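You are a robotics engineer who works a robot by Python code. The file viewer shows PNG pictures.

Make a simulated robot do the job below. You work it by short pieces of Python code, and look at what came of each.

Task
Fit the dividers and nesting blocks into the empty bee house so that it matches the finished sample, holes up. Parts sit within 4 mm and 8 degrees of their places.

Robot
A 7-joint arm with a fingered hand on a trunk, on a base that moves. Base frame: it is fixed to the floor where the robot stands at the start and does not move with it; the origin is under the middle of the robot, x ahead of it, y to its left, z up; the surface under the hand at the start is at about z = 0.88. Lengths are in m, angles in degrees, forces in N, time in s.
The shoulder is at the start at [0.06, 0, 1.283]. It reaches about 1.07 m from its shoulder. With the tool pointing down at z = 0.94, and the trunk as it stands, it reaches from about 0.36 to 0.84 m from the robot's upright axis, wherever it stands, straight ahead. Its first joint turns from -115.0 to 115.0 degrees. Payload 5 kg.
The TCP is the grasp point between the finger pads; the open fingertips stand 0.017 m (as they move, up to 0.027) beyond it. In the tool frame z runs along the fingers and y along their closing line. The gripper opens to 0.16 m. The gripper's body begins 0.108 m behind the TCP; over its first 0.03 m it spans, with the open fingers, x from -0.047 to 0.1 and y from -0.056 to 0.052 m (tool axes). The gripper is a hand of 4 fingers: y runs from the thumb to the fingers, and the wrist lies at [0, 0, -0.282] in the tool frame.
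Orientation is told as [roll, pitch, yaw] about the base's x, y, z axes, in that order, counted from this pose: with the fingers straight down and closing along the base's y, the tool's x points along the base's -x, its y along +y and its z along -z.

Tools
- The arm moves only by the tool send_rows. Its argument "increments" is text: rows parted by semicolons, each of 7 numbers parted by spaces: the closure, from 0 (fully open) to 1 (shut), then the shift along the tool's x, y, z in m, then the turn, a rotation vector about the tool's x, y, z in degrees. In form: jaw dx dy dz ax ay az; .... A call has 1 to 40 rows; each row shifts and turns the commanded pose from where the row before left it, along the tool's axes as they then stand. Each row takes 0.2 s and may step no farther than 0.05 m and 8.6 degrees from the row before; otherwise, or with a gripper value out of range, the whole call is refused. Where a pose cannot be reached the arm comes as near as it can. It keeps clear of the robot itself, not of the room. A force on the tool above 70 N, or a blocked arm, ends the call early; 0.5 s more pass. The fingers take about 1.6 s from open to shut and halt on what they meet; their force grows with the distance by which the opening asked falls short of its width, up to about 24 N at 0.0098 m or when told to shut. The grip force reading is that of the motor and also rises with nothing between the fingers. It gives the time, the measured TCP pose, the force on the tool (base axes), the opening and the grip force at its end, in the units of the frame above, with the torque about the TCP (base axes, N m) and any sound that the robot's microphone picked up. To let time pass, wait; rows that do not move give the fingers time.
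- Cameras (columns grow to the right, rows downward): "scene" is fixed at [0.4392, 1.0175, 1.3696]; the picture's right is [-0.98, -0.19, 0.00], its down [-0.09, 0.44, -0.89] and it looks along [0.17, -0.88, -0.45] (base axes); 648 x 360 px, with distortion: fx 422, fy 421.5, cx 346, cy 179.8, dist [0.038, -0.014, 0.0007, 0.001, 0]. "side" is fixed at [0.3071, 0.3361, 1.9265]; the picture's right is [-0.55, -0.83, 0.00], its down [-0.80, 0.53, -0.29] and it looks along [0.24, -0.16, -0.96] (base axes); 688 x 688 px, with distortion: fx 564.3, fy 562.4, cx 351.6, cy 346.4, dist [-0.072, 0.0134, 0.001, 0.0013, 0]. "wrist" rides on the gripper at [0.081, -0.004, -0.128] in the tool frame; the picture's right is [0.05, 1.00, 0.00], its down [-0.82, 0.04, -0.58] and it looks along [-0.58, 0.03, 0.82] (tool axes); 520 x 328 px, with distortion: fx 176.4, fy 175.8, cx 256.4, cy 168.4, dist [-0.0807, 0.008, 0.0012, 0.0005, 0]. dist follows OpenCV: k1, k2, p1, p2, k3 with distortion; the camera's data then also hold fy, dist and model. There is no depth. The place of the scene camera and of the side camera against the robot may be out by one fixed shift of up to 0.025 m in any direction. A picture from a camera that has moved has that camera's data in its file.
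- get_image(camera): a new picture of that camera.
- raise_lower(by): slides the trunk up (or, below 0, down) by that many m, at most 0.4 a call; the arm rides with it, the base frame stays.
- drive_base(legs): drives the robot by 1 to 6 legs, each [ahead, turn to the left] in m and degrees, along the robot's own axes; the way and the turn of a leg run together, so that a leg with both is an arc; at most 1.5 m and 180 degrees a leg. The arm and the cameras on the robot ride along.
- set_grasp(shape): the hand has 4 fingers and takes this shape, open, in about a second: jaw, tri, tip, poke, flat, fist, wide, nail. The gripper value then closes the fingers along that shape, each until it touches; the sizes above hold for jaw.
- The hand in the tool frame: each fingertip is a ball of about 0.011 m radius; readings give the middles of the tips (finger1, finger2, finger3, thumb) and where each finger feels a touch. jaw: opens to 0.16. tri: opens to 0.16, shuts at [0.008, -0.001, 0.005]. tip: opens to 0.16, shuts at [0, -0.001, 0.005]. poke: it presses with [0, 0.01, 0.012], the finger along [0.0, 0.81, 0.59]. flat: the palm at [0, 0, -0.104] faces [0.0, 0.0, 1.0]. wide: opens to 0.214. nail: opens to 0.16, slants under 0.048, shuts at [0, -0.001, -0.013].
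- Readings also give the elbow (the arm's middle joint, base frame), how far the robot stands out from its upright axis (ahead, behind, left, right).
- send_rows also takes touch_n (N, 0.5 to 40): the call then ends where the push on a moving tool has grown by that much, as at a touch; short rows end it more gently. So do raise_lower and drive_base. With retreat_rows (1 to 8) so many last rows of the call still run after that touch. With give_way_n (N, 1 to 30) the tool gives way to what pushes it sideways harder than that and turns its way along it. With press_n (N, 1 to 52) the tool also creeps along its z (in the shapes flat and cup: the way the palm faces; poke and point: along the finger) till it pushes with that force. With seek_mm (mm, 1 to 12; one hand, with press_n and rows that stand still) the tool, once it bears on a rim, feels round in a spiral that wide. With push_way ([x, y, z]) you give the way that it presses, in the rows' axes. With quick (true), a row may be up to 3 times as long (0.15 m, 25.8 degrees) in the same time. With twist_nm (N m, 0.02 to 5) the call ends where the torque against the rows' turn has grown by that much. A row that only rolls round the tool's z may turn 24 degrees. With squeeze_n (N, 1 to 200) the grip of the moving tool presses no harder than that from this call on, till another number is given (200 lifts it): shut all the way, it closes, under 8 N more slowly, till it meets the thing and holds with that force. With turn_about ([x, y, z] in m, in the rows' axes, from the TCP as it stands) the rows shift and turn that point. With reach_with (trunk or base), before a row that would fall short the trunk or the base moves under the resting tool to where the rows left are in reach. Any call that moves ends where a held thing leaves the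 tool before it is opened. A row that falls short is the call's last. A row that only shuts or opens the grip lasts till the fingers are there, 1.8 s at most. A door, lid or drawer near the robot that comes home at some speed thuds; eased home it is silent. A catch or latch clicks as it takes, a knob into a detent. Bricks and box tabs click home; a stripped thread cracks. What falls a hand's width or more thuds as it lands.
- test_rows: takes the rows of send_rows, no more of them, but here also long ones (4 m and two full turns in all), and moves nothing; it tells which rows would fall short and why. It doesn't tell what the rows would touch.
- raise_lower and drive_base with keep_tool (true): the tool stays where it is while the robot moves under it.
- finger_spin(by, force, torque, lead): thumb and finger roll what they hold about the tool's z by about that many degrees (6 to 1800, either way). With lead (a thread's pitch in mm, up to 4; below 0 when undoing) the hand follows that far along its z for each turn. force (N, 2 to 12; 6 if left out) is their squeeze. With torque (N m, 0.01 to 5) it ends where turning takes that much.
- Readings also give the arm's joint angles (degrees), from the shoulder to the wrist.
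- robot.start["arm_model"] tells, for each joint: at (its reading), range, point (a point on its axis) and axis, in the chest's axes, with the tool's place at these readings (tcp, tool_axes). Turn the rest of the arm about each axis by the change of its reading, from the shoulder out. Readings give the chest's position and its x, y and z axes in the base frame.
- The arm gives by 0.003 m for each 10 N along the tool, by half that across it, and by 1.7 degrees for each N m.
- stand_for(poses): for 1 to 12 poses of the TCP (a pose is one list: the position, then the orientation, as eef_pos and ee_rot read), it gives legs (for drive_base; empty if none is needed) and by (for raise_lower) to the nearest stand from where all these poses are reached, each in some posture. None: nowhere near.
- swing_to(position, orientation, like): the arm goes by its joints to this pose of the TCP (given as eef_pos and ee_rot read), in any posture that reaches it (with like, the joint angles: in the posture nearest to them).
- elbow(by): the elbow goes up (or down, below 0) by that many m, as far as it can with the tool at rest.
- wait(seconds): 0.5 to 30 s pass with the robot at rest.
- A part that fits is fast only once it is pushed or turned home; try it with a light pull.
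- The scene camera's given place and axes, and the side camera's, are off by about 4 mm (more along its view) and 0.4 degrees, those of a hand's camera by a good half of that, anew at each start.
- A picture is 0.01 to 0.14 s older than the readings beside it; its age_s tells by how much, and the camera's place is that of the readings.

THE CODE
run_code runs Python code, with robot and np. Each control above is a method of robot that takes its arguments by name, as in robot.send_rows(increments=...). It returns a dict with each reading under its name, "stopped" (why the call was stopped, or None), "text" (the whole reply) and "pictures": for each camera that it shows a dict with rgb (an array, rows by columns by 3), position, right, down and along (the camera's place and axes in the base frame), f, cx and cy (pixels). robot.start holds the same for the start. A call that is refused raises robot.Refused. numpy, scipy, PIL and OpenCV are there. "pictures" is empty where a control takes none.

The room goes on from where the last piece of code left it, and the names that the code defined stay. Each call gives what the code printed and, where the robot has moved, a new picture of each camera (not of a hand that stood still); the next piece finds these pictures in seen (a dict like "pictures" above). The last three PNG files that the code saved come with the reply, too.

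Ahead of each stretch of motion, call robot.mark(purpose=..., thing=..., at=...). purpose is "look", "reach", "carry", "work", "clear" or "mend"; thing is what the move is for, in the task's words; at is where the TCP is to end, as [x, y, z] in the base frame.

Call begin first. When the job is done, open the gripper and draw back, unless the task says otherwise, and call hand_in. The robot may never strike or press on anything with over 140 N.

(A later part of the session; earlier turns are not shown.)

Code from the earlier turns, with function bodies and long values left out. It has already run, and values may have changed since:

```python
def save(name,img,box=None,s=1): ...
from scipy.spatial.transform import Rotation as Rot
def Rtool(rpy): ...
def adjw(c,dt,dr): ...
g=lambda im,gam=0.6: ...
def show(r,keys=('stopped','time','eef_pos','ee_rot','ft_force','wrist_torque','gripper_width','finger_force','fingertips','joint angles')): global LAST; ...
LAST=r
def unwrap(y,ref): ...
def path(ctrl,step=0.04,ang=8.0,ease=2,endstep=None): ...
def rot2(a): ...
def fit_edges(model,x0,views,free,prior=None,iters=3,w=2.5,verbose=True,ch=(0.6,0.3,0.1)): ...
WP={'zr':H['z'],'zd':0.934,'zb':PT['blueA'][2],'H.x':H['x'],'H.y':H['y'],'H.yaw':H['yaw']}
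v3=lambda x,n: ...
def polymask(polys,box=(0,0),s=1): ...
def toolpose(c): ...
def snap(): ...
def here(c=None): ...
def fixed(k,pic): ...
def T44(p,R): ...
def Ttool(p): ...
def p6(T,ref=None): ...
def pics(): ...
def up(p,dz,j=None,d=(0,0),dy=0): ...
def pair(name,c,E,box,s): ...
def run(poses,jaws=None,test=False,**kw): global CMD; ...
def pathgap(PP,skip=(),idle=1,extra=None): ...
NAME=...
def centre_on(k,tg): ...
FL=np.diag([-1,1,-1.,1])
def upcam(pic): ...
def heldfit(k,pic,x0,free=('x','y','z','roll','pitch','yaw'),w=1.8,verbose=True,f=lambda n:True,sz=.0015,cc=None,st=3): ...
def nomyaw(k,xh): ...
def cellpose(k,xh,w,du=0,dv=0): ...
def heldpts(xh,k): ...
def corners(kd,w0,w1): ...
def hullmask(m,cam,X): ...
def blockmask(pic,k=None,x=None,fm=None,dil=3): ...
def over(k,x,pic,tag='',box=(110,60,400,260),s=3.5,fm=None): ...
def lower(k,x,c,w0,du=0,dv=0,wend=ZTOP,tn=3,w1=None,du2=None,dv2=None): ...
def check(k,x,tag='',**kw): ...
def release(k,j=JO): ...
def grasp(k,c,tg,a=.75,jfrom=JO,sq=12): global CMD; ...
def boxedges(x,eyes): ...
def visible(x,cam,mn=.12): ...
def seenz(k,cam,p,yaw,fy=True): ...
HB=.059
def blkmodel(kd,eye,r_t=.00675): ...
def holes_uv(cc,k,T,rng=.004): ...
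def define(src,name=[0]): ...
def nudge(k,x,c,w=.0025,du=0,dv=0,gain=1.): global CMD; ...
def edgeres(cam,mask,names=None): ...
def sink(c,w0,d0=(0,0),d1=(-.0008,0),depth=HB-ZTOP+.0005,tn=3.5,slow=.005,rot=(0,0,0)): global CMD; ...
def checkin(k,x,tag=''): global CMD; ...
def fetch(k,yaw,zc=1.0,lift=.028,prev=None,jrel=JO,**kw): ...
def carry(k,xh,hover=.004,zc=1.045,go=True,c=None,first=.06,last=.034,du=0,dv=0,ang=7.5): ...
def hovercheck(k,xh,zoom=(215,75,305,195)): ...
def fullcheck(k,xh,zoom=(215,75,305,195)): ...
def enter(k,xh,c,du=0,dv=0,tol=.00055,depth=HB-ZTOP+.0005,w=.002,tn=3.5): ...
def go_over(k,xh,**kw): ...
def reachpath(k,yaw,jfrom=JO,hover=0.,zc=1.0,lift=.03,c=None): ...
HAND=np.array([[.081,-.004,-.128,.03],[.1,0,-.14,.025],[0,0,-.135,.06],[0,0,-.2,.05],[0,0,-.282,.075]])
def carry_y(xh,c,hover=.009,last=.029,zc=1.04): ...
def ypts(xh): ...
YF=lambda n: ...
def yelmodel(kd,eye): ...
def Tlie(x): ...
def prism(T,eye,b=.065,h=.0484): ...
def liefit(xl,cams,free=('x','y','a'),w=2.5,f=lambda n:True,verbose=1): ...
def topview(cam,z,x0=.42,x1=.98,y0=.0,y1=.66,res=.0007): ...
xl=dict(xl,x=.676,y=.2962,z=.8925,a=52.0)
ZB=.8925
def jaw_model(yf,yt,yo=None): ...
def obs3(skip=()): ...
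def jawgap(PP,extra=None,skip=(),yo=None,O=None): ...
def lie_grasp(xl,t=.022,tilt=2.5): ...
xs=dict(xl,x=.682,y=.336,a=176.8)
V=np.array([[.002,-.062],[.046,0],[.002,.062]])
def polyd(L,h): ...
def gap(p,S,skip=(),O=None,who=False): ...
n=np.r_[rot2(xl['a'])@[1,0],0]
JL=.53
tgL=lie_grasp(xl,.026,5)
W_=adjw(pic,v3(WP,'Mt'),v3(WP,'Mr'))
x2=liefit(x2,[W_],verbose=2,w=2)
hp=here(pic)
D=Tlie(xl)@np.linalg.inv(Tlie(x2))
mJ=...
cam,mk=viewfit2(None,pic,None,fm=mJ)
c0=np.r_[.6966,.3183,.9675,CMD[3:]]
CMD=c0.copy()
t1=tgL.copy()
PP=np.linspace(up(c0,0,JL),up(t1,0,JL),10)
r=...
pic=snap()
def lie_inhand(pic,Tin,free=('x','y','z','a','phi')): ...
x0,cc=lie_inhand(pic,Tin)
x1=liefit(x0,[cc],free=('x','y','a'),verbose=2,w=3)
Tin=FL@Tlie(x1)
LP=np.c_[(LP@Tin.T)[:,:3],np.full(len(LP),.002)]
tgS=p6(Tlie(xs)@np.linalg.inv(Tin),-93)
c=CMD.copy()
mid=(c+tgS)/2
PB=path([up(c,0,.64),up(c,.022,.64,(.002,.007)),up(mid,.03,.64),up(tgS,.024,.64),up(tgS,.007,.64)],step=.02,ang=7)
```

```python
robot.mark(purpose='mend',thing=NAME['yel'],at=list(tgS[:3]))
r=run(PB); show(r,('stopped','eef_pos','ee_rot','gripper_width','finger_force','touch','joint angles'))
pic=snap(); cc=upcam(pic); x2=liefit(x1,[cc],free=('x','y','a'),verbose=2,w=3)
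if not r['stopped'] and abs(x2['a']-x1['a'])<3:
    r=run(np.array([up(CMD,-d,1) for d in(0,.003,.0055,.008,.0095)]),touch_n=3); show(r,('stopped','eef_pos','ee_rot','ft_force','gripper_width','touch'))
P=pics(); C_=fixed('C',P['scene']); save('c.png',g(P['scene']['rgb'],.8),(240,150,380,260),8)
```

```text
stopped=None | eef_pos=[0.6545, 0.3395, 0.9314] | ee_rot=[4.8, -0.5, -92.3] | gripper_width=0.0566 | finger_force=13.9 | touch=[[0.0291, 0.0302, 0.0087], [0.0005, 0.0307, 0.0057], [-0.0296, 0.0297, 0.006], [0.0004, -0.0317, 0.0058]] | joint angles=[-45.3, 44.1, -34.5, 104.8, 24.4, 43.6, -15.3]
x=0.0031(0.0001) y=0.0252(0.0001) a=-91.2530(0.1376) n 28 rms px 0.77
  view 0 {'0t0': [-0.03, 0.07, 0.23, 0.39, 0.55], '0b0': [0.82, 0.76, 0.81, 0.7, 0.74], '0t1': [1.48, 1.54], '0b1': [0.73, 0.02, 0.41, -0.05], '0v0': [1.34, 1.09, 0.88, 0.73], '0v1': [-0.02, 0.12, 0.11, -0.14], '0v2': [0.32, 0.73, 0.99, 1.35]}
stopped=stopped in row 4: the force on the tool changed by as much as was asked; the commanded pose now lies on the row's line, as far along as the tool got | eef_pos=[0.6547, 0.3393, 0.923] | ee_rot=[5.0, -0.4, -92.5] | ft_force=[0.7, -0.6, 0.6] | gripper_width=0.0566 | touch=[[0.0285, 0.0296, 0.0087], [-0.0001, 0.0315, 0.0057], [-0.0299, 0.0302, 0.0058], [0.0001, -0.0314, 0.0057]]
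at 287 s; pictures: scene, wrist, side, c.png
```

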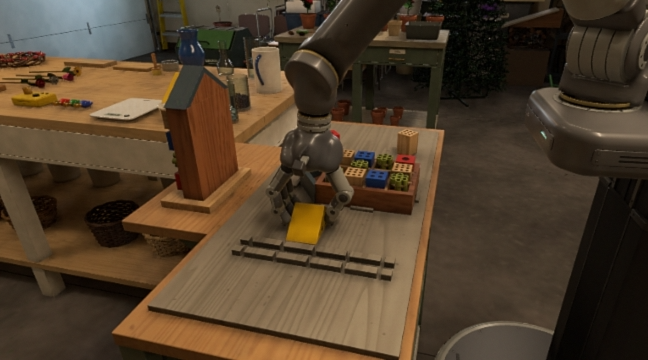

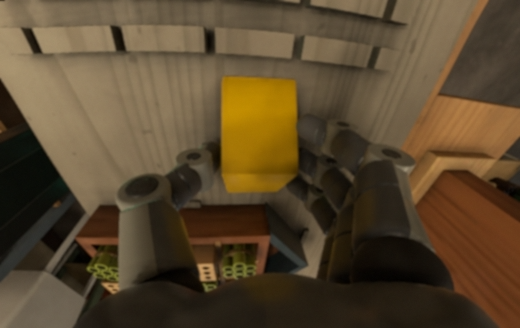

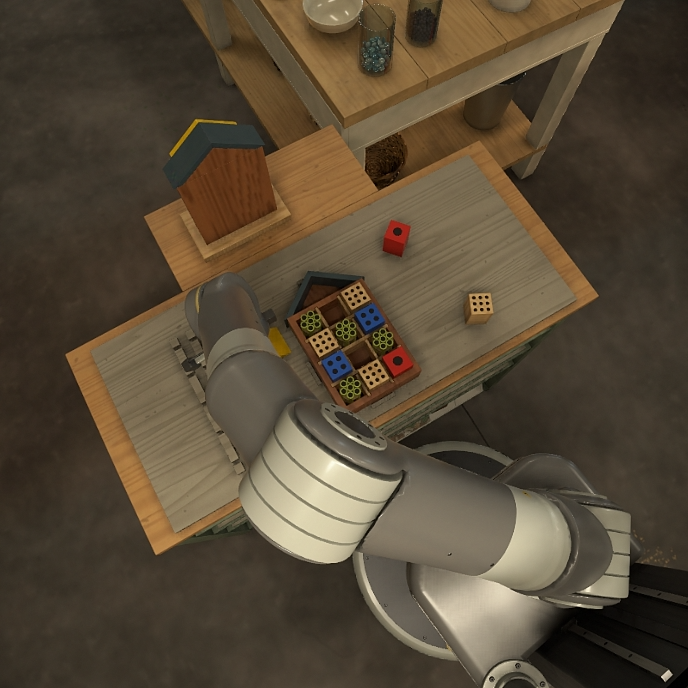

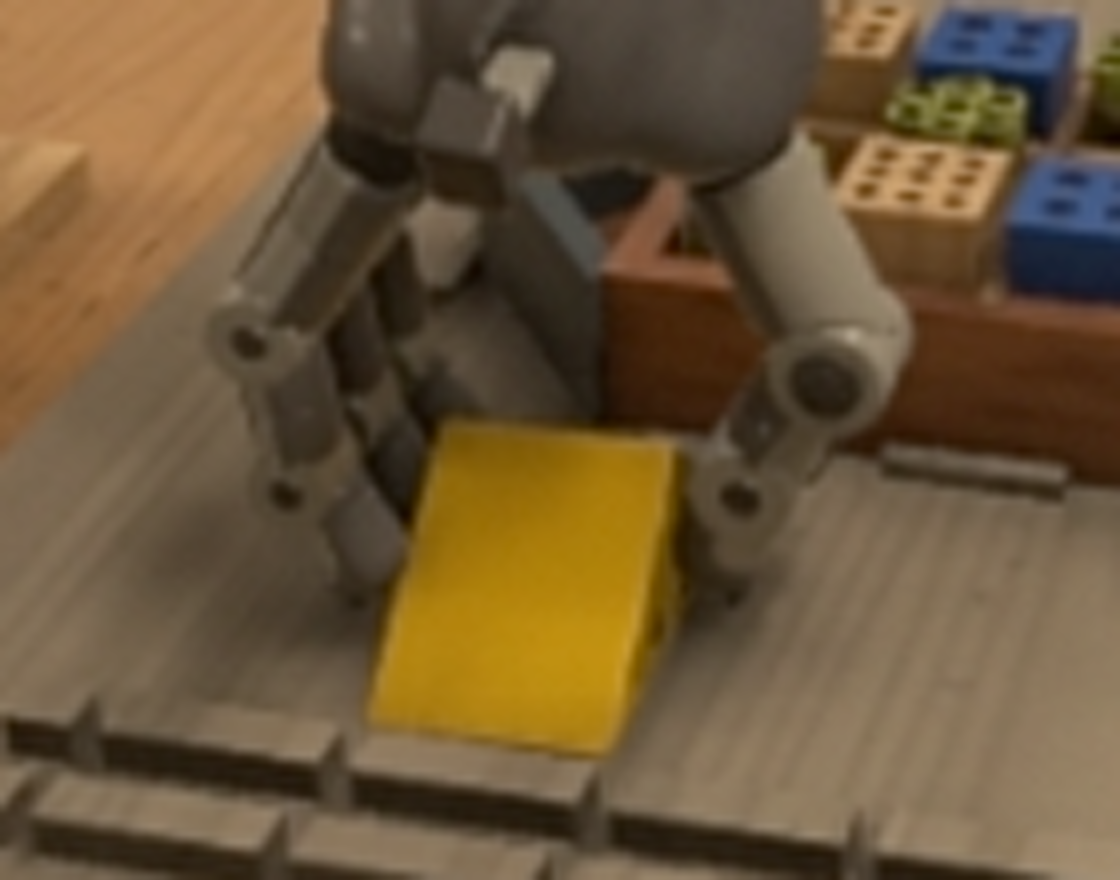

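```python
CMD=np.r_[.6546,.3394,.923,5.0,-.3,-92.4]
hd=CMD[5]+x2['a']+180; d=np.r_[rot2(hd)@[1,0],0]; print(hd)
Tl=Ttool(CMD); cen=(Tl@[-.003,-.0315,.0057,1])[:3]; PIV=np.r_[(cen+d*.061)[:2],ZB]; print(PIV)
TH=np.array([0,-.0497,.0035])
def thumb_at(a,z,roll=5.):
    ori=np.r_[roll,0,hd-90]; return np.r_[PIV-d*a+[0,0,z]-Rtool(ori)@TH,ori,JL]
def arc(ph):
    f=np.radians(ph); s=.072-.003*min(ph/20,1); t=.038-.011*f; return s*np.cos(f)-t*np.sin(f),s*np.sin(f)+t*np.cos(f)
r=run(np.array([up(CMD,0,1),up(CMD,0,JL)])); show(r,('stopped','gripper_width','fingertips'))
PP=np.array([up(CMD,0,JL),thumb_at(.079,.029),thumb_at(.077,.035),thumb_at(.074,.038),thumb_at(.0715,.0385)]+[thumb_at(*arc(p)) for p in(3,7,11,15,19,23)]); print(PP[:,:3].round(4),jawgap(PP))
robot.mark(purpose='mend',thing=NAME['yel'],at=list(thumb_at(*arc(68))[:3]))
r=run(PP); show(r,('stopped','eef_pos','ee_rot','ft_force','gripper_width','touch','fingertips'))
P=pics(); C_=fixed('C',P['scene']); save('c.png',g(P['scene']['rgb'],.8),(240,150,380,260),8)
```

```text
-3.6529827670952386
[0.6845 0.3338 0.8925]
stopped=None | gripper_width=0.0747 | fingertips=[[0.0301, 0.0482, 0.0061], [0.0007, 0.0472, 0.0063], [-0.0303, 0.0479, 0.0066], [0.0003, -0.0502, 0.0038]]
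[[0.6546 0.3394 0.923 ]
 [0.6548 0.3357 0.9293]
 [0.6568 0.3355 0.9353]
 [0.6597 0.3353 0.9383]
 [0.6622 0.3352 0.9388]
 [0.6642 0.3351 0.9414]
 [0.6678 0.3348 0.9453]
 [0.6715 0.3346 0.949 ]
 [0.6754 0.3343 0.9523]
 [0.6795 0.3341 0.9553]
 [0.6833 0.3338 0.9582]] (np.float64(34.1), 'rack', 0.0)
stopped=None | eef_pos=[0.682, 0.3324, 0.9601] | ee_rot=[4.8, 0.2, -93.5] | ft_force=[-0.5, 0.5, 0.6] | gripper_width=0.0752 | touch=None | fingertips=[[0.0301, 0.0482, 0.0061], [-0.0001, 0.0479, 0.0056], [-0.0303, 0.0479, 0.0066], [0.0001, -0.0506, 0.004]]
at 290 s; pictures: scene, wrist, side, c.png
```

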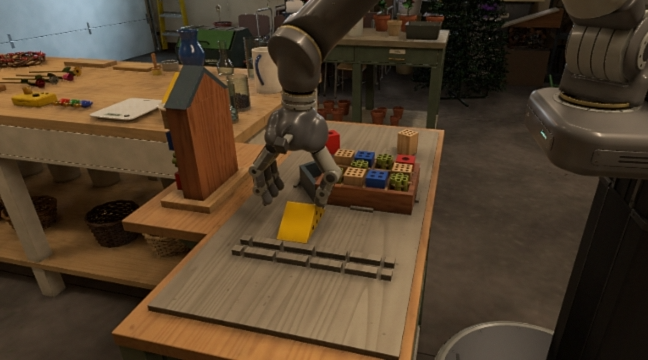

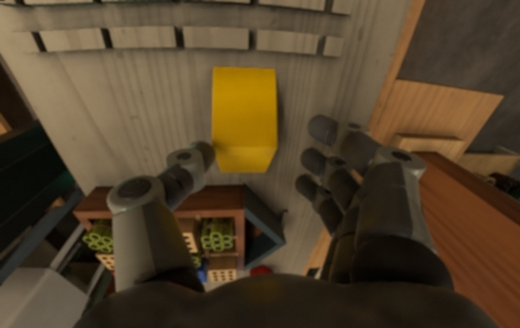

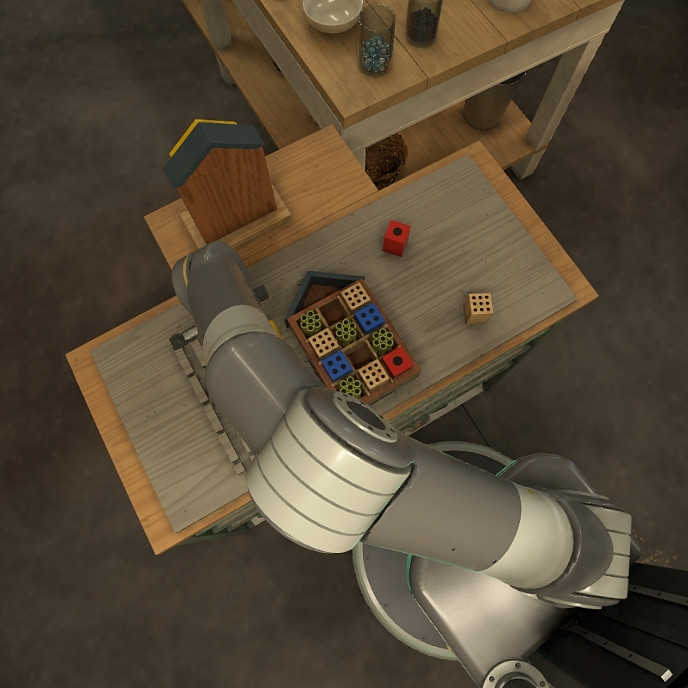

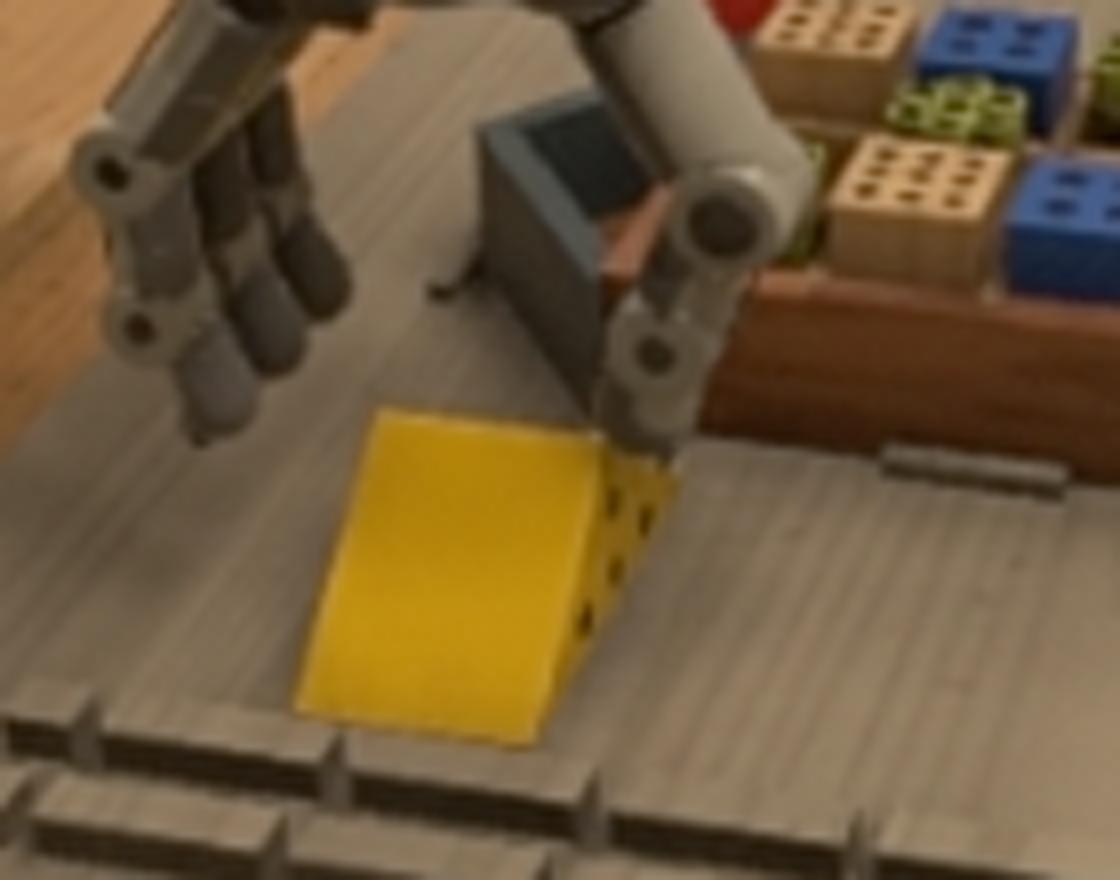

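```python
pic=P['wrist']; W_=adjw(pic,v3(WP,'Mt'),v3(WP,'Mr'))
xl=dict(x=.699,y=.3328,z=ZB,a=176.3,phi=0); xc=liefit(xl,[C_],w=3,f=lambda n:n[1:] not in('v2','v0')); xw_=liefit(xl,[W_],w=4); xw_=liefit(xw_,[W_],w=2,verbose=2); hp=here(pic); print(hp,CMD)
pair('c.png',C_,prism(Tlie(xc),C_['position']),(265,185,345,255),7)
```

```text
x=0.6987(0.0002) y=0.3353(0.0006) a=176.5090(0.4388) n 23 rms px 0.47
x=0.6992(0.0002) y=0.3357(0.0002) a=176.9900(0.2846) n 31 rms px 0.66
x=0.6992(0.0002) y=0.3357(0.0002) a=176.9791(0.2855) n 31 rms px 0.66
  view 0 {'0t0': [0.39, 0.59, 0.64, 0.89, -0.16], '0b0': [0.11, 0.21, 0.31, 0.26, 0.46], '0t1': [1.34, 1.24, 1.19, 1.19, 1.05], '0b1': [0.66, 0.71, 0.75, 0.7, 0.6], '0v0': [0.31, 0.6, 0.5, 0.5], '0v1': [-0.49, -0.39, -0.7], '0v2': [0.04, -0.06, -0.01, -0.01]}
[  0.6819   0.3337   0.9583   4.782    0.3286 -93.4292] [  0.6833   0.3338   0.9582   5.       0.     -93.653 ]
at 290 s; pictures: c.png
```

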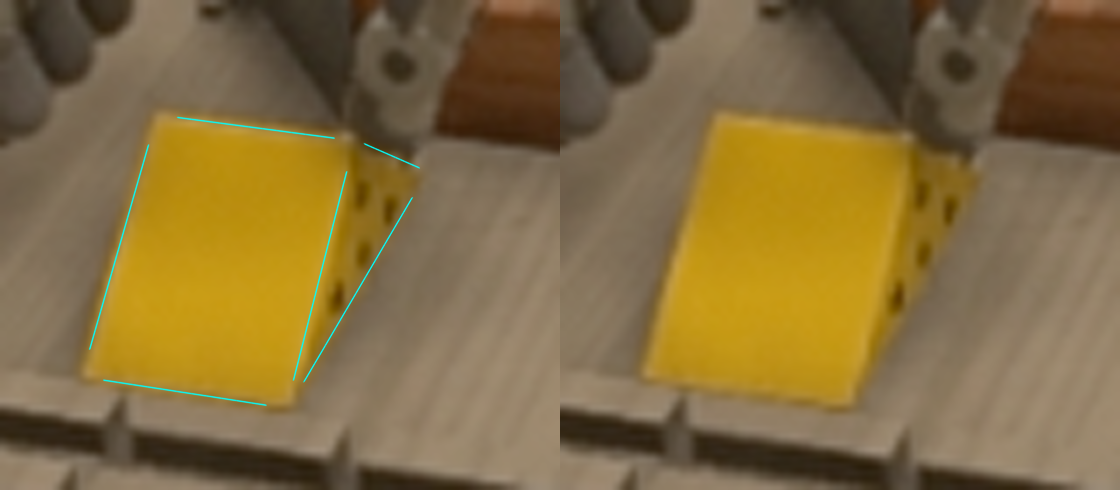

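```python
hd=-3.3; d=np.r_[rot2(hd)@[1,0],0]; lat=np.cross([0,0,1.],d); PIV=np.array([.700,.3355,ZB]); TM=np.array([0,-.0008,.0048])
def Tpiv(piv,phi):
    """frame at the middle of the pivot edge: x along d when lying, rolled forward by phi"""
    return T44(piv,Rot.from_euler('z',hd,degrees=True).as_matrix()@Rot.from_euler('y',phi,degrees=True).as_matrix())
ori=np.r_[11.5,0,hd-90]; tgR=np.r_[PIV-d*.03075+[0,0,.027]-Rtool(ori)@TM,ori]; GP=np.linalg.inv(Tpiv(PIV,0))@Ttool(tgR)
held_at=lambda piv,phi,j=1: np.r_[p6(Tpiv(piv,phi)@GP,-93),j]
CMD=np.r_[.6822,.3337,.9585,CMD[3:]]
PA=path([up(CMD,0,JL),np.r_[tgR[:2],.958,9.5,0,tgR[5],JL],up(tgR,.012,JL),up(tgR,0,JL)],step=.012,ease=1)
def tips(p,j=None):
    h=.08*(1-(p[6] if j is None else j)); return [(Ttool(p)@[0,y,z,1])[:3] for y,z in((-h-.012,.0037),(h+.010,.006))]
for p in PA: print([(round(float((q-PIV)@d)*1000,1),round((q[2]-ZB)*1000,1)) for q in tips(p)])
PIV2=np.array([.60,.344,ZB]); PH=46
K=path([np.r_[PIV,0,0,0],np.r_[PIV+[0,0,.014],0,0,0],np.r_[(PIV+PIV2)/2+[0,0,.014],PH*.5,0,0],np.r_[PIV2+[0,0,.012],PH,0,0],np.r_[PIV2+[0,0,.005],PH,0,0]],step=.012,ang=4.5)
PB=np.array([held_at(q[:3],q[3],.64) for q in K]); print(len(PB),PB[-1].round(3),jawgap(PB),[(round(float((q-PIV2)@d)*1000,1),round((q[2]-ZB)*1000,1)) for q in tips(PB[-1])])
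S=np.r_[jaw_model(.04,.042),HAND]; print('lowest',((S[:,:3]@Rtool(PB[-1,3:6]).T)[:,2]+PB[-1,2]-S[:,3]).min()-ZB)
print(run(np.r_[PA,PB[1:]],test=True)['text'][:200])
```

```text
[(-66.8, np.float64(58.0)), (30.3, np.float64(64.2))]
[(-71.7, np.float64(55.7)), (25.1, np.float64(65.0))]
[(-78.6, np.float64(46.4)), (17.5, np.float64(60.9))]
[(-78.9, np.float64(34.8)), (16.9, np.float64(51.1))]
[(-78.8, np.float64(23.7)), (16.9, np.float64(40.8))]
[(-78.8, np.float64(18.3)), (16.9, np.float64(35.5))]
14 [  0.601   0.344   0.942 -34.5     0.    -93.3     0.64 ] (np.float64(31.8), 'rack', 13.0) [(-34.3, np.float64(69.4)), (30.0, np.float64(22.5))]
lowest 0.009953022781304832
18 every row is in reach
fingertips at the last pose, as now bent (base frame): [[0.638, 0.372, 0.91], [0.637, 0.342, 0.91], [0.635, 0.312, 0.91], [0.557, 0.346, 0.968]]
every row is in reach
fingertips at the last pose, as now bent (base frame): [[0.638, 0.372, 0.91], [0.637, 0.342, 0.91], [0.635, 0.312, 0.91], [0.557, 0.346, 0.968]]
at 290 s; pictures: scene, wrist, side
```

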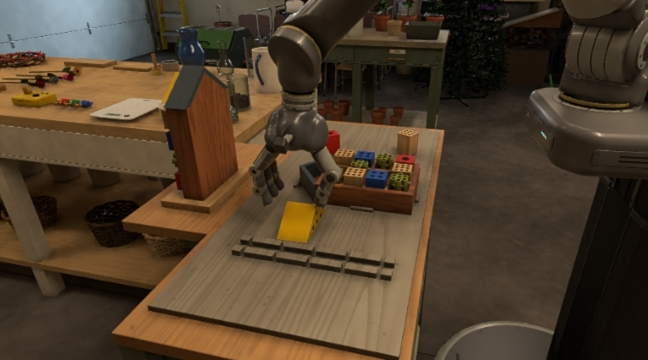

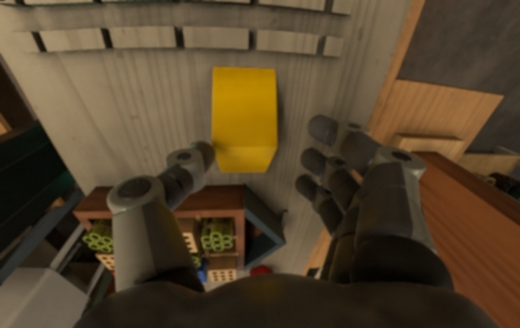

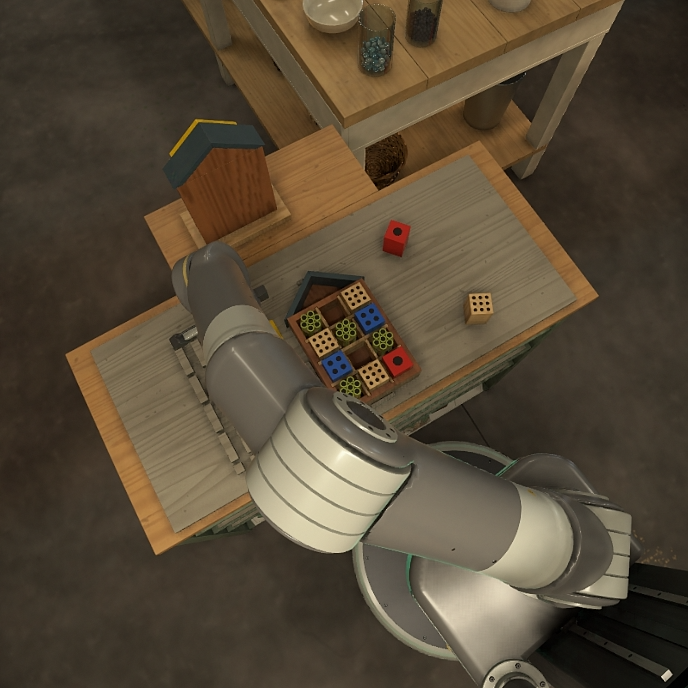

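```python
robot.mark(purpose='mend',thing=NAME['yel'],at=list(tgR[:3]))
r=run(PA); show(r,('stopped','eef_pos','ee_rot','ft_force','touch'))
r=run(np.array([up(CMD,0,JL),up(CMD,0,1),up(CMD,0,1),up(CMD,0,1)]),squeeze_n=10); show(r,('stopped','eef_pos','ee_rot','ft_force','gripper_width','finger_force','touch','fingertips'))
P=pics(); C_=fixed('C',P['scene']); save('c.png',g(P['scene']['rgb'],.8),(240,150,380,260),8)
```

```text
stopped=None | eef_pos=[0.6676, 0.338, 0.9245] | ee_rot=[11.1, 0.1, -93.1] | ft_force=[1.1, 0.3, 0.1] | touch=None
stopped=None | eef_pos=[0.6675, 0.3382, 0.9248] | ee_rot=[11.2, 0.2, -93.1] | ft_force=[-0.9, 0.6, 0.5] | gripper_width=0.057 | finger_force=9.8 | touch=[[0.0253, 0.0312, 0.0118], [-0.0006, 0.0322, 0.004], [-0.0267, 0.0303, 0.0097], [0.0001, -0.0309, 0.0058]] | fingertips=[[0.03, 0.0358, 0.006], [0.0006, 0.0411, 0.0055], [-0.0306, 0.0379, 0.0064], [-0.0001, -0.0413, 0.0038]]
at 293 s; pictures: scene, wrist, side, c.png
```

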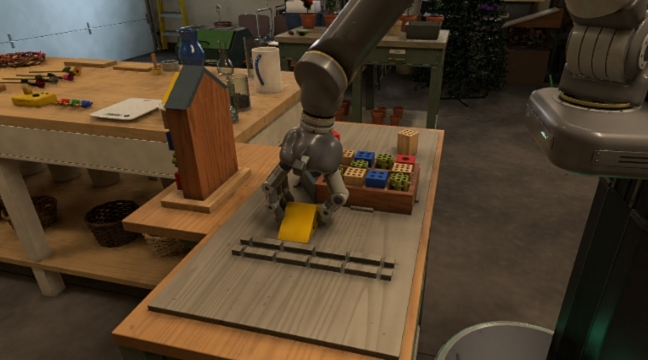

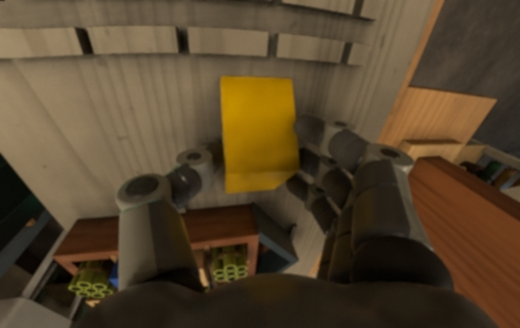

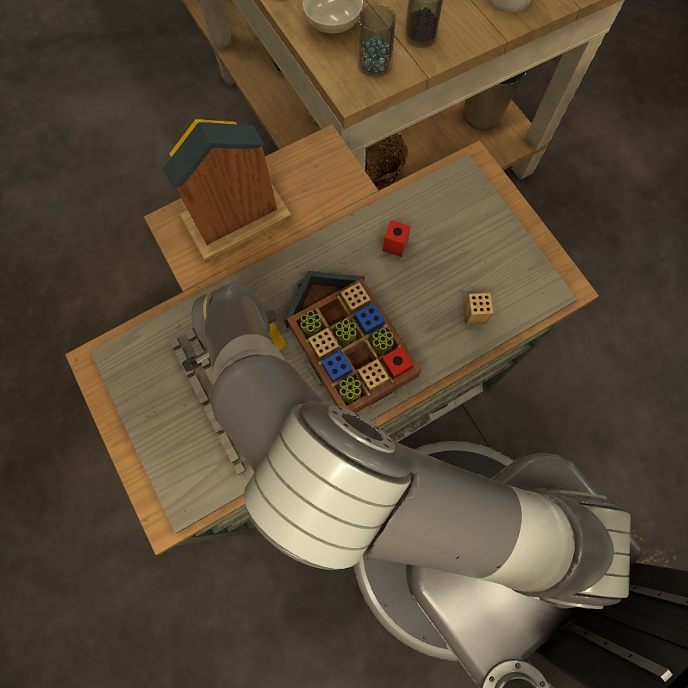

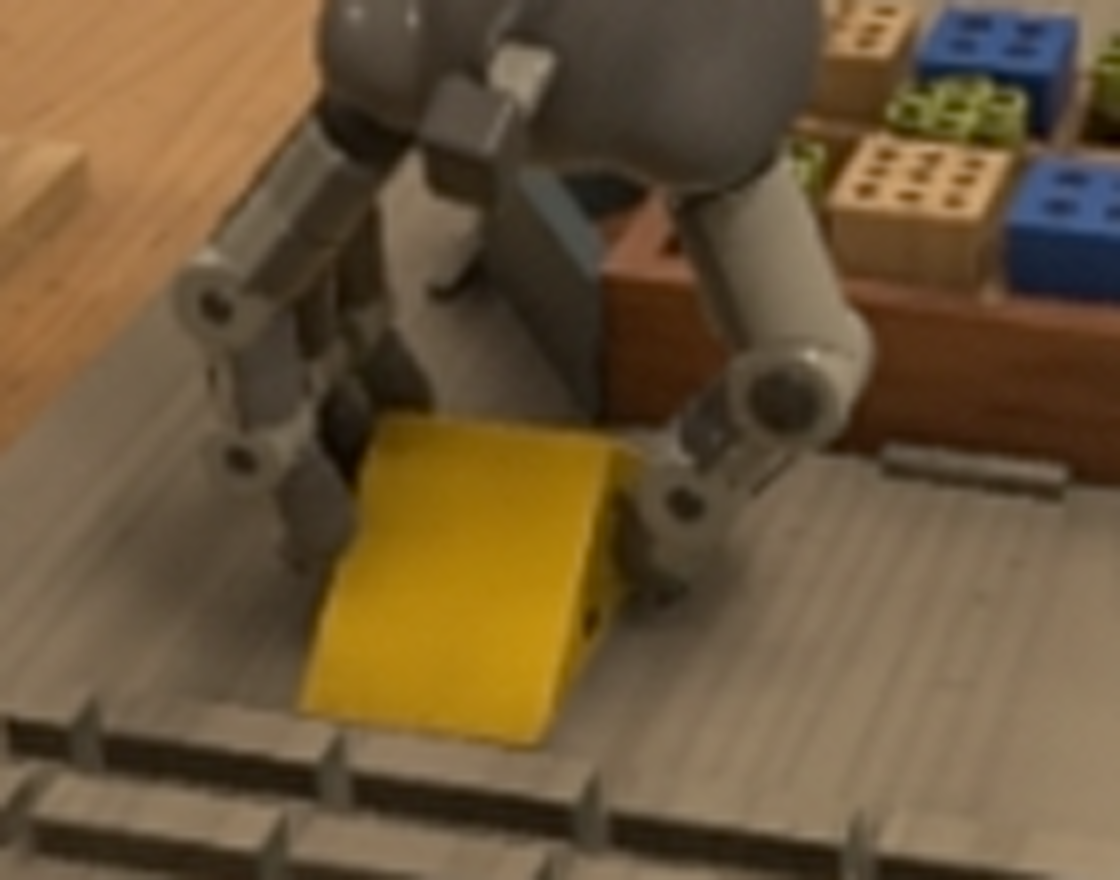

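```python
PB=np.array([held_at(q[:3],q[3],1) for q in K]); robot.mark(purpose='mend',thing=NAME['yel'],at=list(PB[-1,:3]))
r=run(np.r_[PB,PB[-1:]]); show(r,('stopped','eef_pos','ee_rot','ft_force','gripper_width','finger_force','touch','fingertips','joint angles'))
P=pics(); C_=fixed('C',P['scene']); save('c.png',g(P['scene']['rgb'],.8),(270,150,410,260),8)
xe=dict(x=PIV2[0]-.001,y=PIV2[1],z=ZB+.006,a=hd+180,phi=PH); pair('c2.png',C_,prism(Tlie(xe),C_['position']),(305,180,385,255),7)
```

```text
stopped=None | eef_pos=[0.6021, 0.343, 0.9419] | ee_rot=[-34.7, 0.3, -92.8] | ft_force=[-0.3, -1.3, -1.3] | gripper_width=0.0562 | finger_force=10.3 | touch=[[0.0234, 0.0323, 0.0129], [-0.0007, 0.0333, 0.0038], [-0.0271, 0.0316, 0.0088], [-0.0004, -0.031, 0.0062]] | fingertips=[[0.0306, 0.0342, 0.0058], [0.0006, 0.0411, 0.0055], [-0.0292, 0.0379, 0.0056], [-0.0001, -0.0413, 0.0038]] | joint angles=[-29.2, 58.7, -25.3, 76.4, -2.8, 103.6, -30.6]
at 296 s; pictures: scene, wrist, side, c.png, c2.png
```

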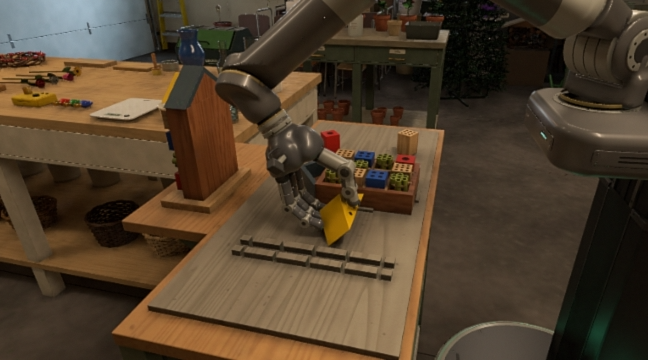

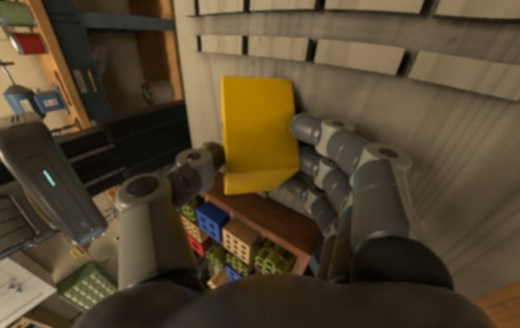

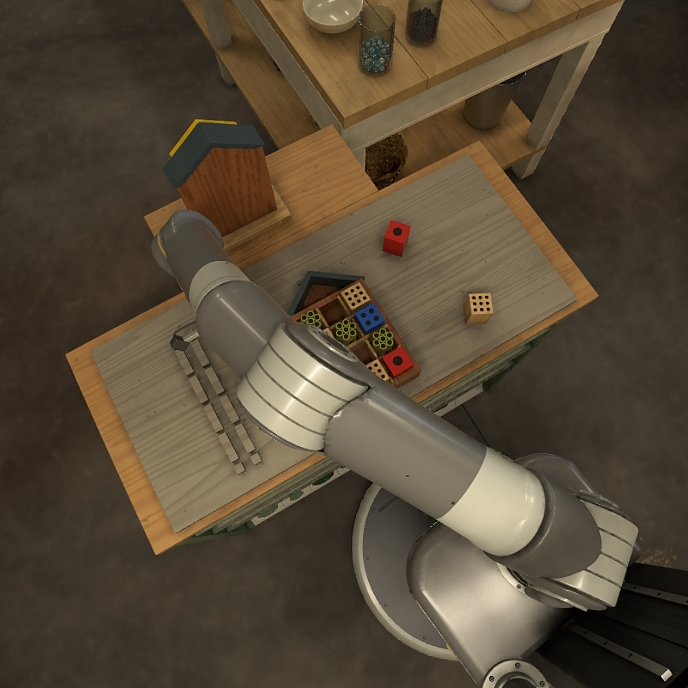

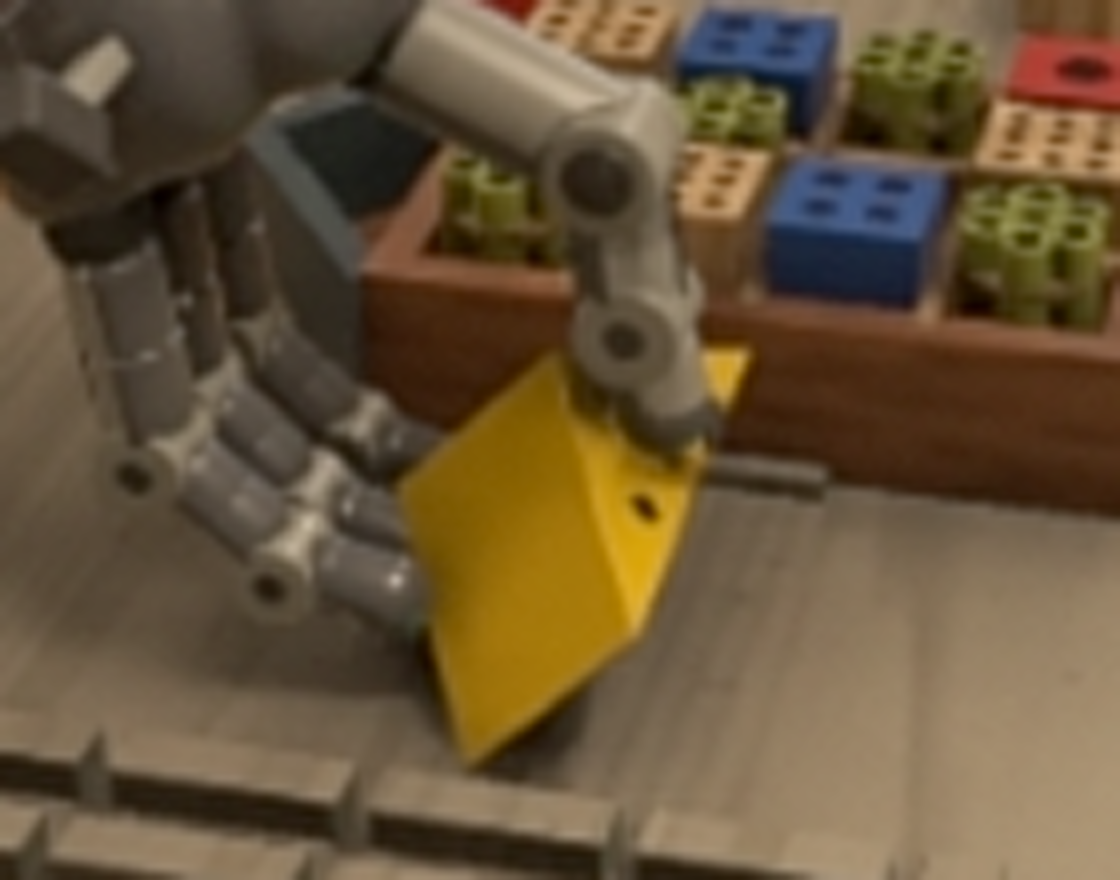

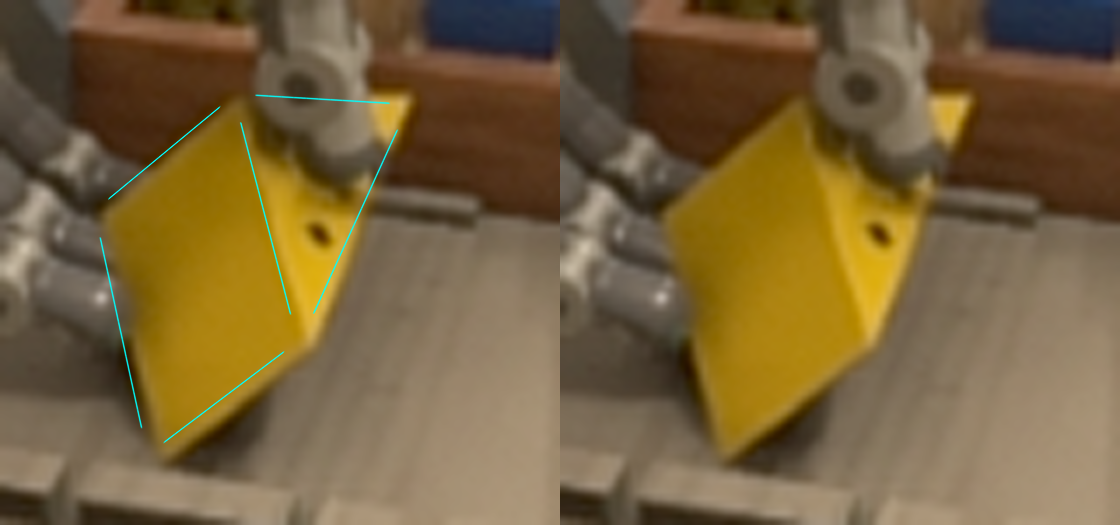

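```python
LY=.061
def Tl2(x):
    R=Rot.from_euler('z',x['a'],degrees=True).as_matrix()@Rot.from_euler('x',x['psi'],degrees=True).as_matrix()@Rot.from_euler('y',x['phi'],degrees=True).as_matrix()
    return T44(np.array([x['x'],x['y'],x['z']]),R)     # pivot frame: x = -s, z = t
def prism2(x,vis=None,eye=None,b=.065,h=.0484):
    Tp=Tl2(x); T=Tp@T44([-LY,0,0],np.array([[0,0,-1],[0,1,0],[1,0,0.]])); global HB
    hb=HB; HB=LY
    try: return prism(T,(Tp@eye)[:3],b,h)
    finally: HB=hb
def fit2(x0,cams,skip=(),free=('x','y','z','a','phi','psi'),w=3,verbose=2):
    eyes=[np.linalg.inv(Tl2(x0))@np.r_[c['position'],1] for c in cams]
    model=lambda x:{f'{i}{n}':e for i,ey in enumerate(eyes) for n,e in prism2(x,eye=ey).items()}
    x=fit_edges(model,x0,[(c,(lambda n,i=i:n[0]==str(i) and n not in skip)) for i,c in enumerate(cams)],list(free),w=w,verbose=verbose,ch='rgb'); return x,model
pic=P['wrist']; W_=adjw(pic,v3(WP,'Mt'),v3(WP,'Mr')); print(here(pic))
x0=dict(x=.599,y=.344,z=ZB+.005,a=hd,phi=46,psi=-1)
x6,m6=fit2(x0,[C_,W_],skip=('0t1',)); x6,m6=fit2(x6,[C_,W_],skip=('0t1',),w=2)
pair('c.png',C_,{n:e for n,e in m6(x6).items() if n[0]=='0'},(305,180,385,255),7); pair('w.png',W_,{n:e for n,e in m6(x6).items() if n[0]=='1'},(200,60,330,210),5)
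Tp=Tl2(x6); print('corners',[((Tp@[0,s*.063,0,1])[:3]).round(4) for s in(1,-1)])
Tt=Ttool(here(pic)); print([(np.linalg.inv(Tp)@Tt@np.r_[q,1])[:3].round(4).tolist() for q in LAST['fingertips']],[(Tt@np.r_[q,1])[2].round(4) for q in LAST['fingertips']])
```

```text
[  0.6019   0.3455   0.9426 -34.7074   0.4171 -92.994 ]
x=0.5982(0.0002) y=0.3427(0.0001) z=0.8976(0.0001) a=-2.1834(0.1546) phi=46.3750(0.3196) psi=-2.4383(0.1648) n 52 rms px 0.56
  view 0 {'0t0': [-0.27, 0.33, -1.36, -1.31], '0b1': [-0.99, 1.16, -0.84, -0.59, -0.89], '0t2': [-0.05, -0.0, -0.1, 0.3, 0.35], '0v1': [0.05, 0.05, -0.14, -0.39], '0v2': [0.08, 0.38, 0.78, 0.63]}
  view 1 {'1t0': [-0.09, -0.03, -0.07, 0.18, 0.74], '1b0': [-0.64, -0.39, -0.09, 0.16, 0.71], '1t1': [-0.84, 0.37, 0.02, 0.22, 0.03], '1b1': [0.71, 0.06, 0.46, 0.26], '1v0': [0.58, 0.43, 0.33, 0.02], '1v1': [1.21, 0.61, 0.31], '1v2': [-0.05, 0.21, 0.47, 0.58]}
x=0.5983(0.0002) y=0.3427(0.0001) z=0.8976(0.0001) a=-2.1735(0.1525) phi=46.3414(0.3143) psi=-2.4379(0.1623) n 52 rms px 0.55
  view 0 {'0t0': [-0.25, 0.35, -1.35, -1.3], '0b1': [-1.0, 1.2, -0.85, -0.6, -0.9], '0t2': [-0.02, -0.01, -0.11, 0.3, 0.35], '0v1': [0.06, 0.05, -0.15, -0.41], '0v2': [0.08, 0.38, 0.79, 0.64]}
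  view 1 {'1t0': [-0.1, -0.01, -0.07, 0.17, 0.67], '1b0': [-0.63, -0.42, -0.07, 0.14, 0.7], '1t1': [-0.84, 0.32, 0.03, 0.18, 0.04], '1b1': [0.72, 0.06, 0.51, 0.26], '1v0': [0.58, 0.43, 0.27, 0.02], '1v1': [1.22, 0.61, 0.31], '1v2': [-0.05, 0.2, 0.46, 0.56]}
corners [array([0.6006, 0.4056, 0.8949]), array([0.5959, 0.2798, 0.9003])]
[[0.0037, 0.0325, 0.0363], [0.0112, 0.0026, 0.0366], [0.0088, -0.0272, 0.0345], [-0.0699, 0.0005, 0.0216]] [np.float64(0.9186), np.float64(0.9147), np.float64(0.9162), np.float64(0.963)]
at 296 s; pictures: c.png, w.png
```

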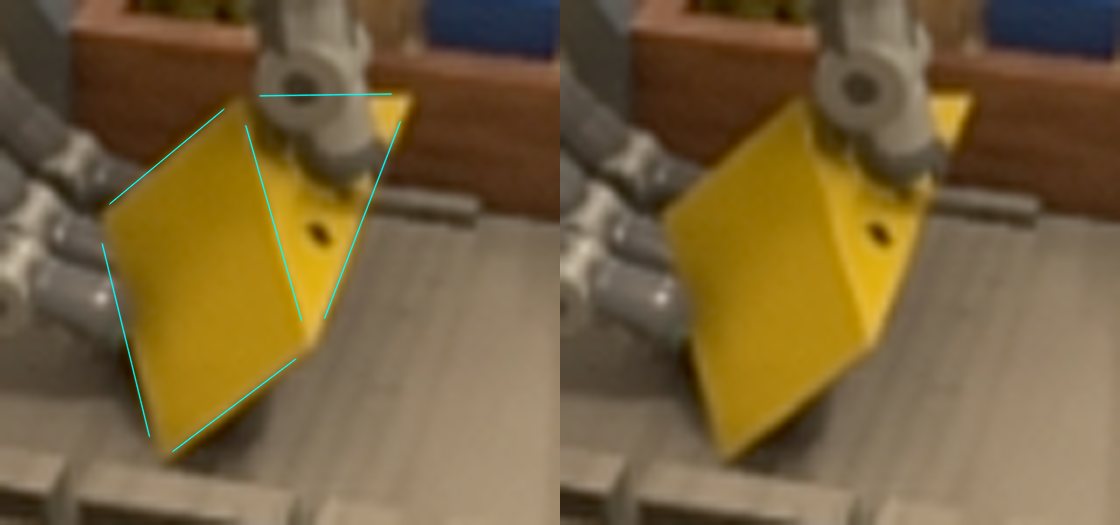

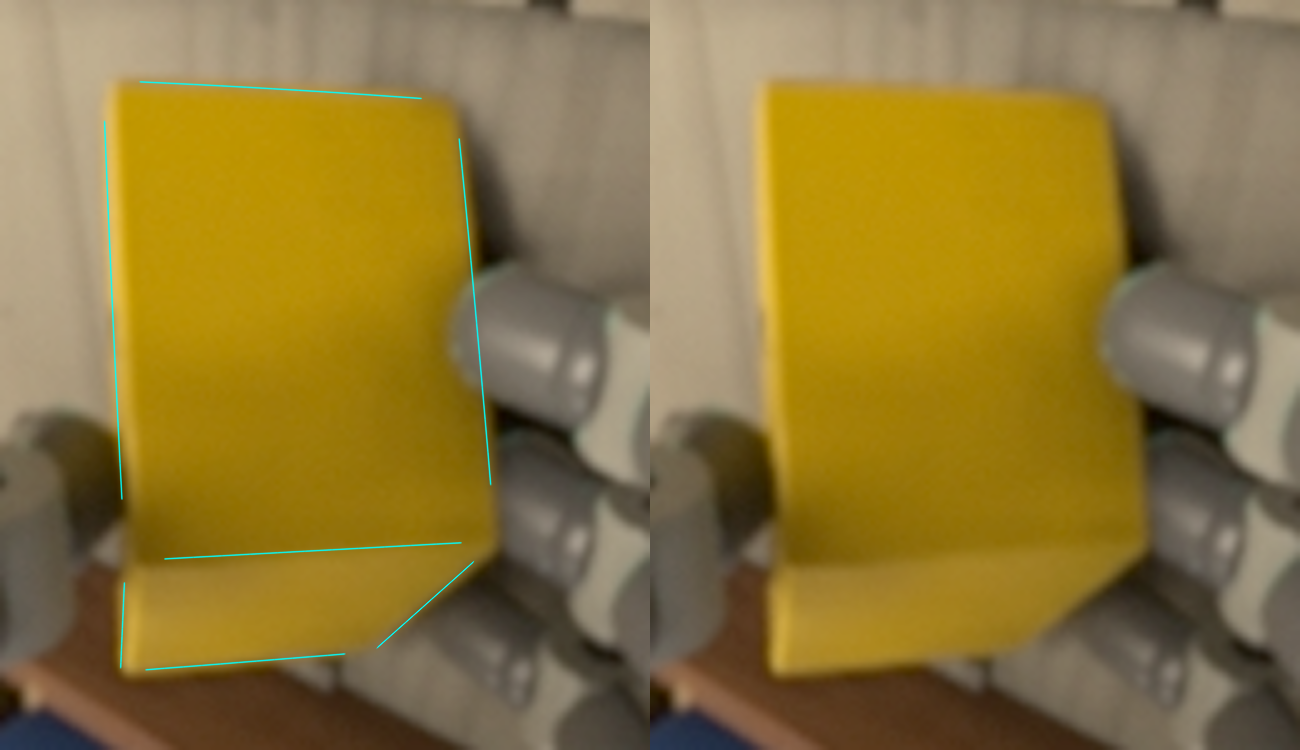

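```python
CMD=np.r_[.602,.3445,.9423,-34.6,.2,-93.0]; GP=np.linalg.inv(Tl2(x6))@Ttool(CMD)
xg=dict(x=.598,y=.344,z=ZB+.0012,a=hd,phi=50,psi=0); g1=p6(Tl2(xg)@GP,-93); PIV=np.array([.598,.344,ZB]); print(g1)
JP=.58; TH=np.array([0,-.0458,.0037]); th0=(Ttool(g1)@[0,-.0413,.0038,1])[:3]; print('thumb',((th0-PIV)@d).round(4),(th0-PIV)[2].round(4),((th0-PIV)@lat).round(4))
def push_at(a,z,f):
    ori=g1[3:]+(np.array([-14,0,hd-90])-g1[3:])*f; return np.r_[PIV-d*a+lat*((th0-PIV)@lat)+[0,0,z]-Rtool(ori)@TH,ori,JP]
PC=np.array([up(g1,0,1),push_at(.0285,.0712,0),push_at(.0235,.0728,.06),push_at(.018,.0745,.18),push_at(.012,.076,.33),push_at(.005,.0772,.5),push_at(-.002,.0778,.68),push_at(-.009,.078,.86),push_at(-.013,.078,1)])
print([[(round(float((q-PIV)@d)*1000,1),round(float(q[2]-ZB)*1000,1)) for q in tips(p,JP)] for p in PC[1:]]); print((PC[1]-PC[0]).round(4))
assert 'every row' in run(np.r_[[up(CMD,0,1)],PC],test=True)['text']
robot.mark(purpose='mend',thing=NAME['yel'],at=list(PC[-1,:3]))
r=run(np.linspace(up(CMD,0,1),up(g1,0,1),4),touch_n=5); show(r,('stopped','eef_pos','ee_rot','ft_force','gripper_width','touch'))
r=run(PC); show(r,('stopped','eef_pos','ee_rot','ft_force','gripper_width','touch'))
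P=pics(); C_=fixed('C',P['scene']); save('c.png',g(P['scene']['rgb'],.8),(270,150,410,260),8)
```

```text
[  0.6045   0.3437   0.9381 -38.2971   2.5795 -94.2941]
thumb -0.0283 0.0682 -0.0004
[[(-28.3, 71.1), (40.3, 14.0)], [(-23.3, 72.7), (46.7, 17.4)], [(-17.8, 74.4), (54.9, 22.7)], [(-11.8, 75.9), (64.1, 29.0)], [(-4.8, 77.1), (74.2, 35.7)], [(2.2, 77.7), (84.2, 42.5)], [(9.2, 77.9), (93.6, 49.1)], [(13.2, 78.0), (99.2, 54.1)]]
[ 0.0032 -0.0001  0.0001  0.      0.      0.     -0.42  ]
9 every row is in reach
fingertips at the last pose, as now bent (base frame): [[0.688, 0.367, 0.949], [0.693, 0.337, 0.947], [0.689, 0.307, 0.948], [0.614, 0.342, 0.969]]
stopped=None | eef_pos=[0.6044, 0.343, 0.9384] | ee_rot=[-38.0, 2.6, -94.3] | ft_force=[-0.4, 1.2, 2.1] | gripper_width=0.0562 | touch=[[0.0243, 0.0314, 0.0135], [-0.0003, 0.0331, 0.0044], [-0.0263, 0.0305, 0.0092], [-0.0002, -0.0307, 0.0063]]
stopped=None | eef_pos=[0.6542, 0.3397, 0.9636] | ee_rot=[-14.1, -0.3, -93.5] | ft_force=[0.0, 1.1, 0.7] | gripper_width=0.0669 | touch=None
at 299 s; pictures: scene, wrist, side, c.png
```

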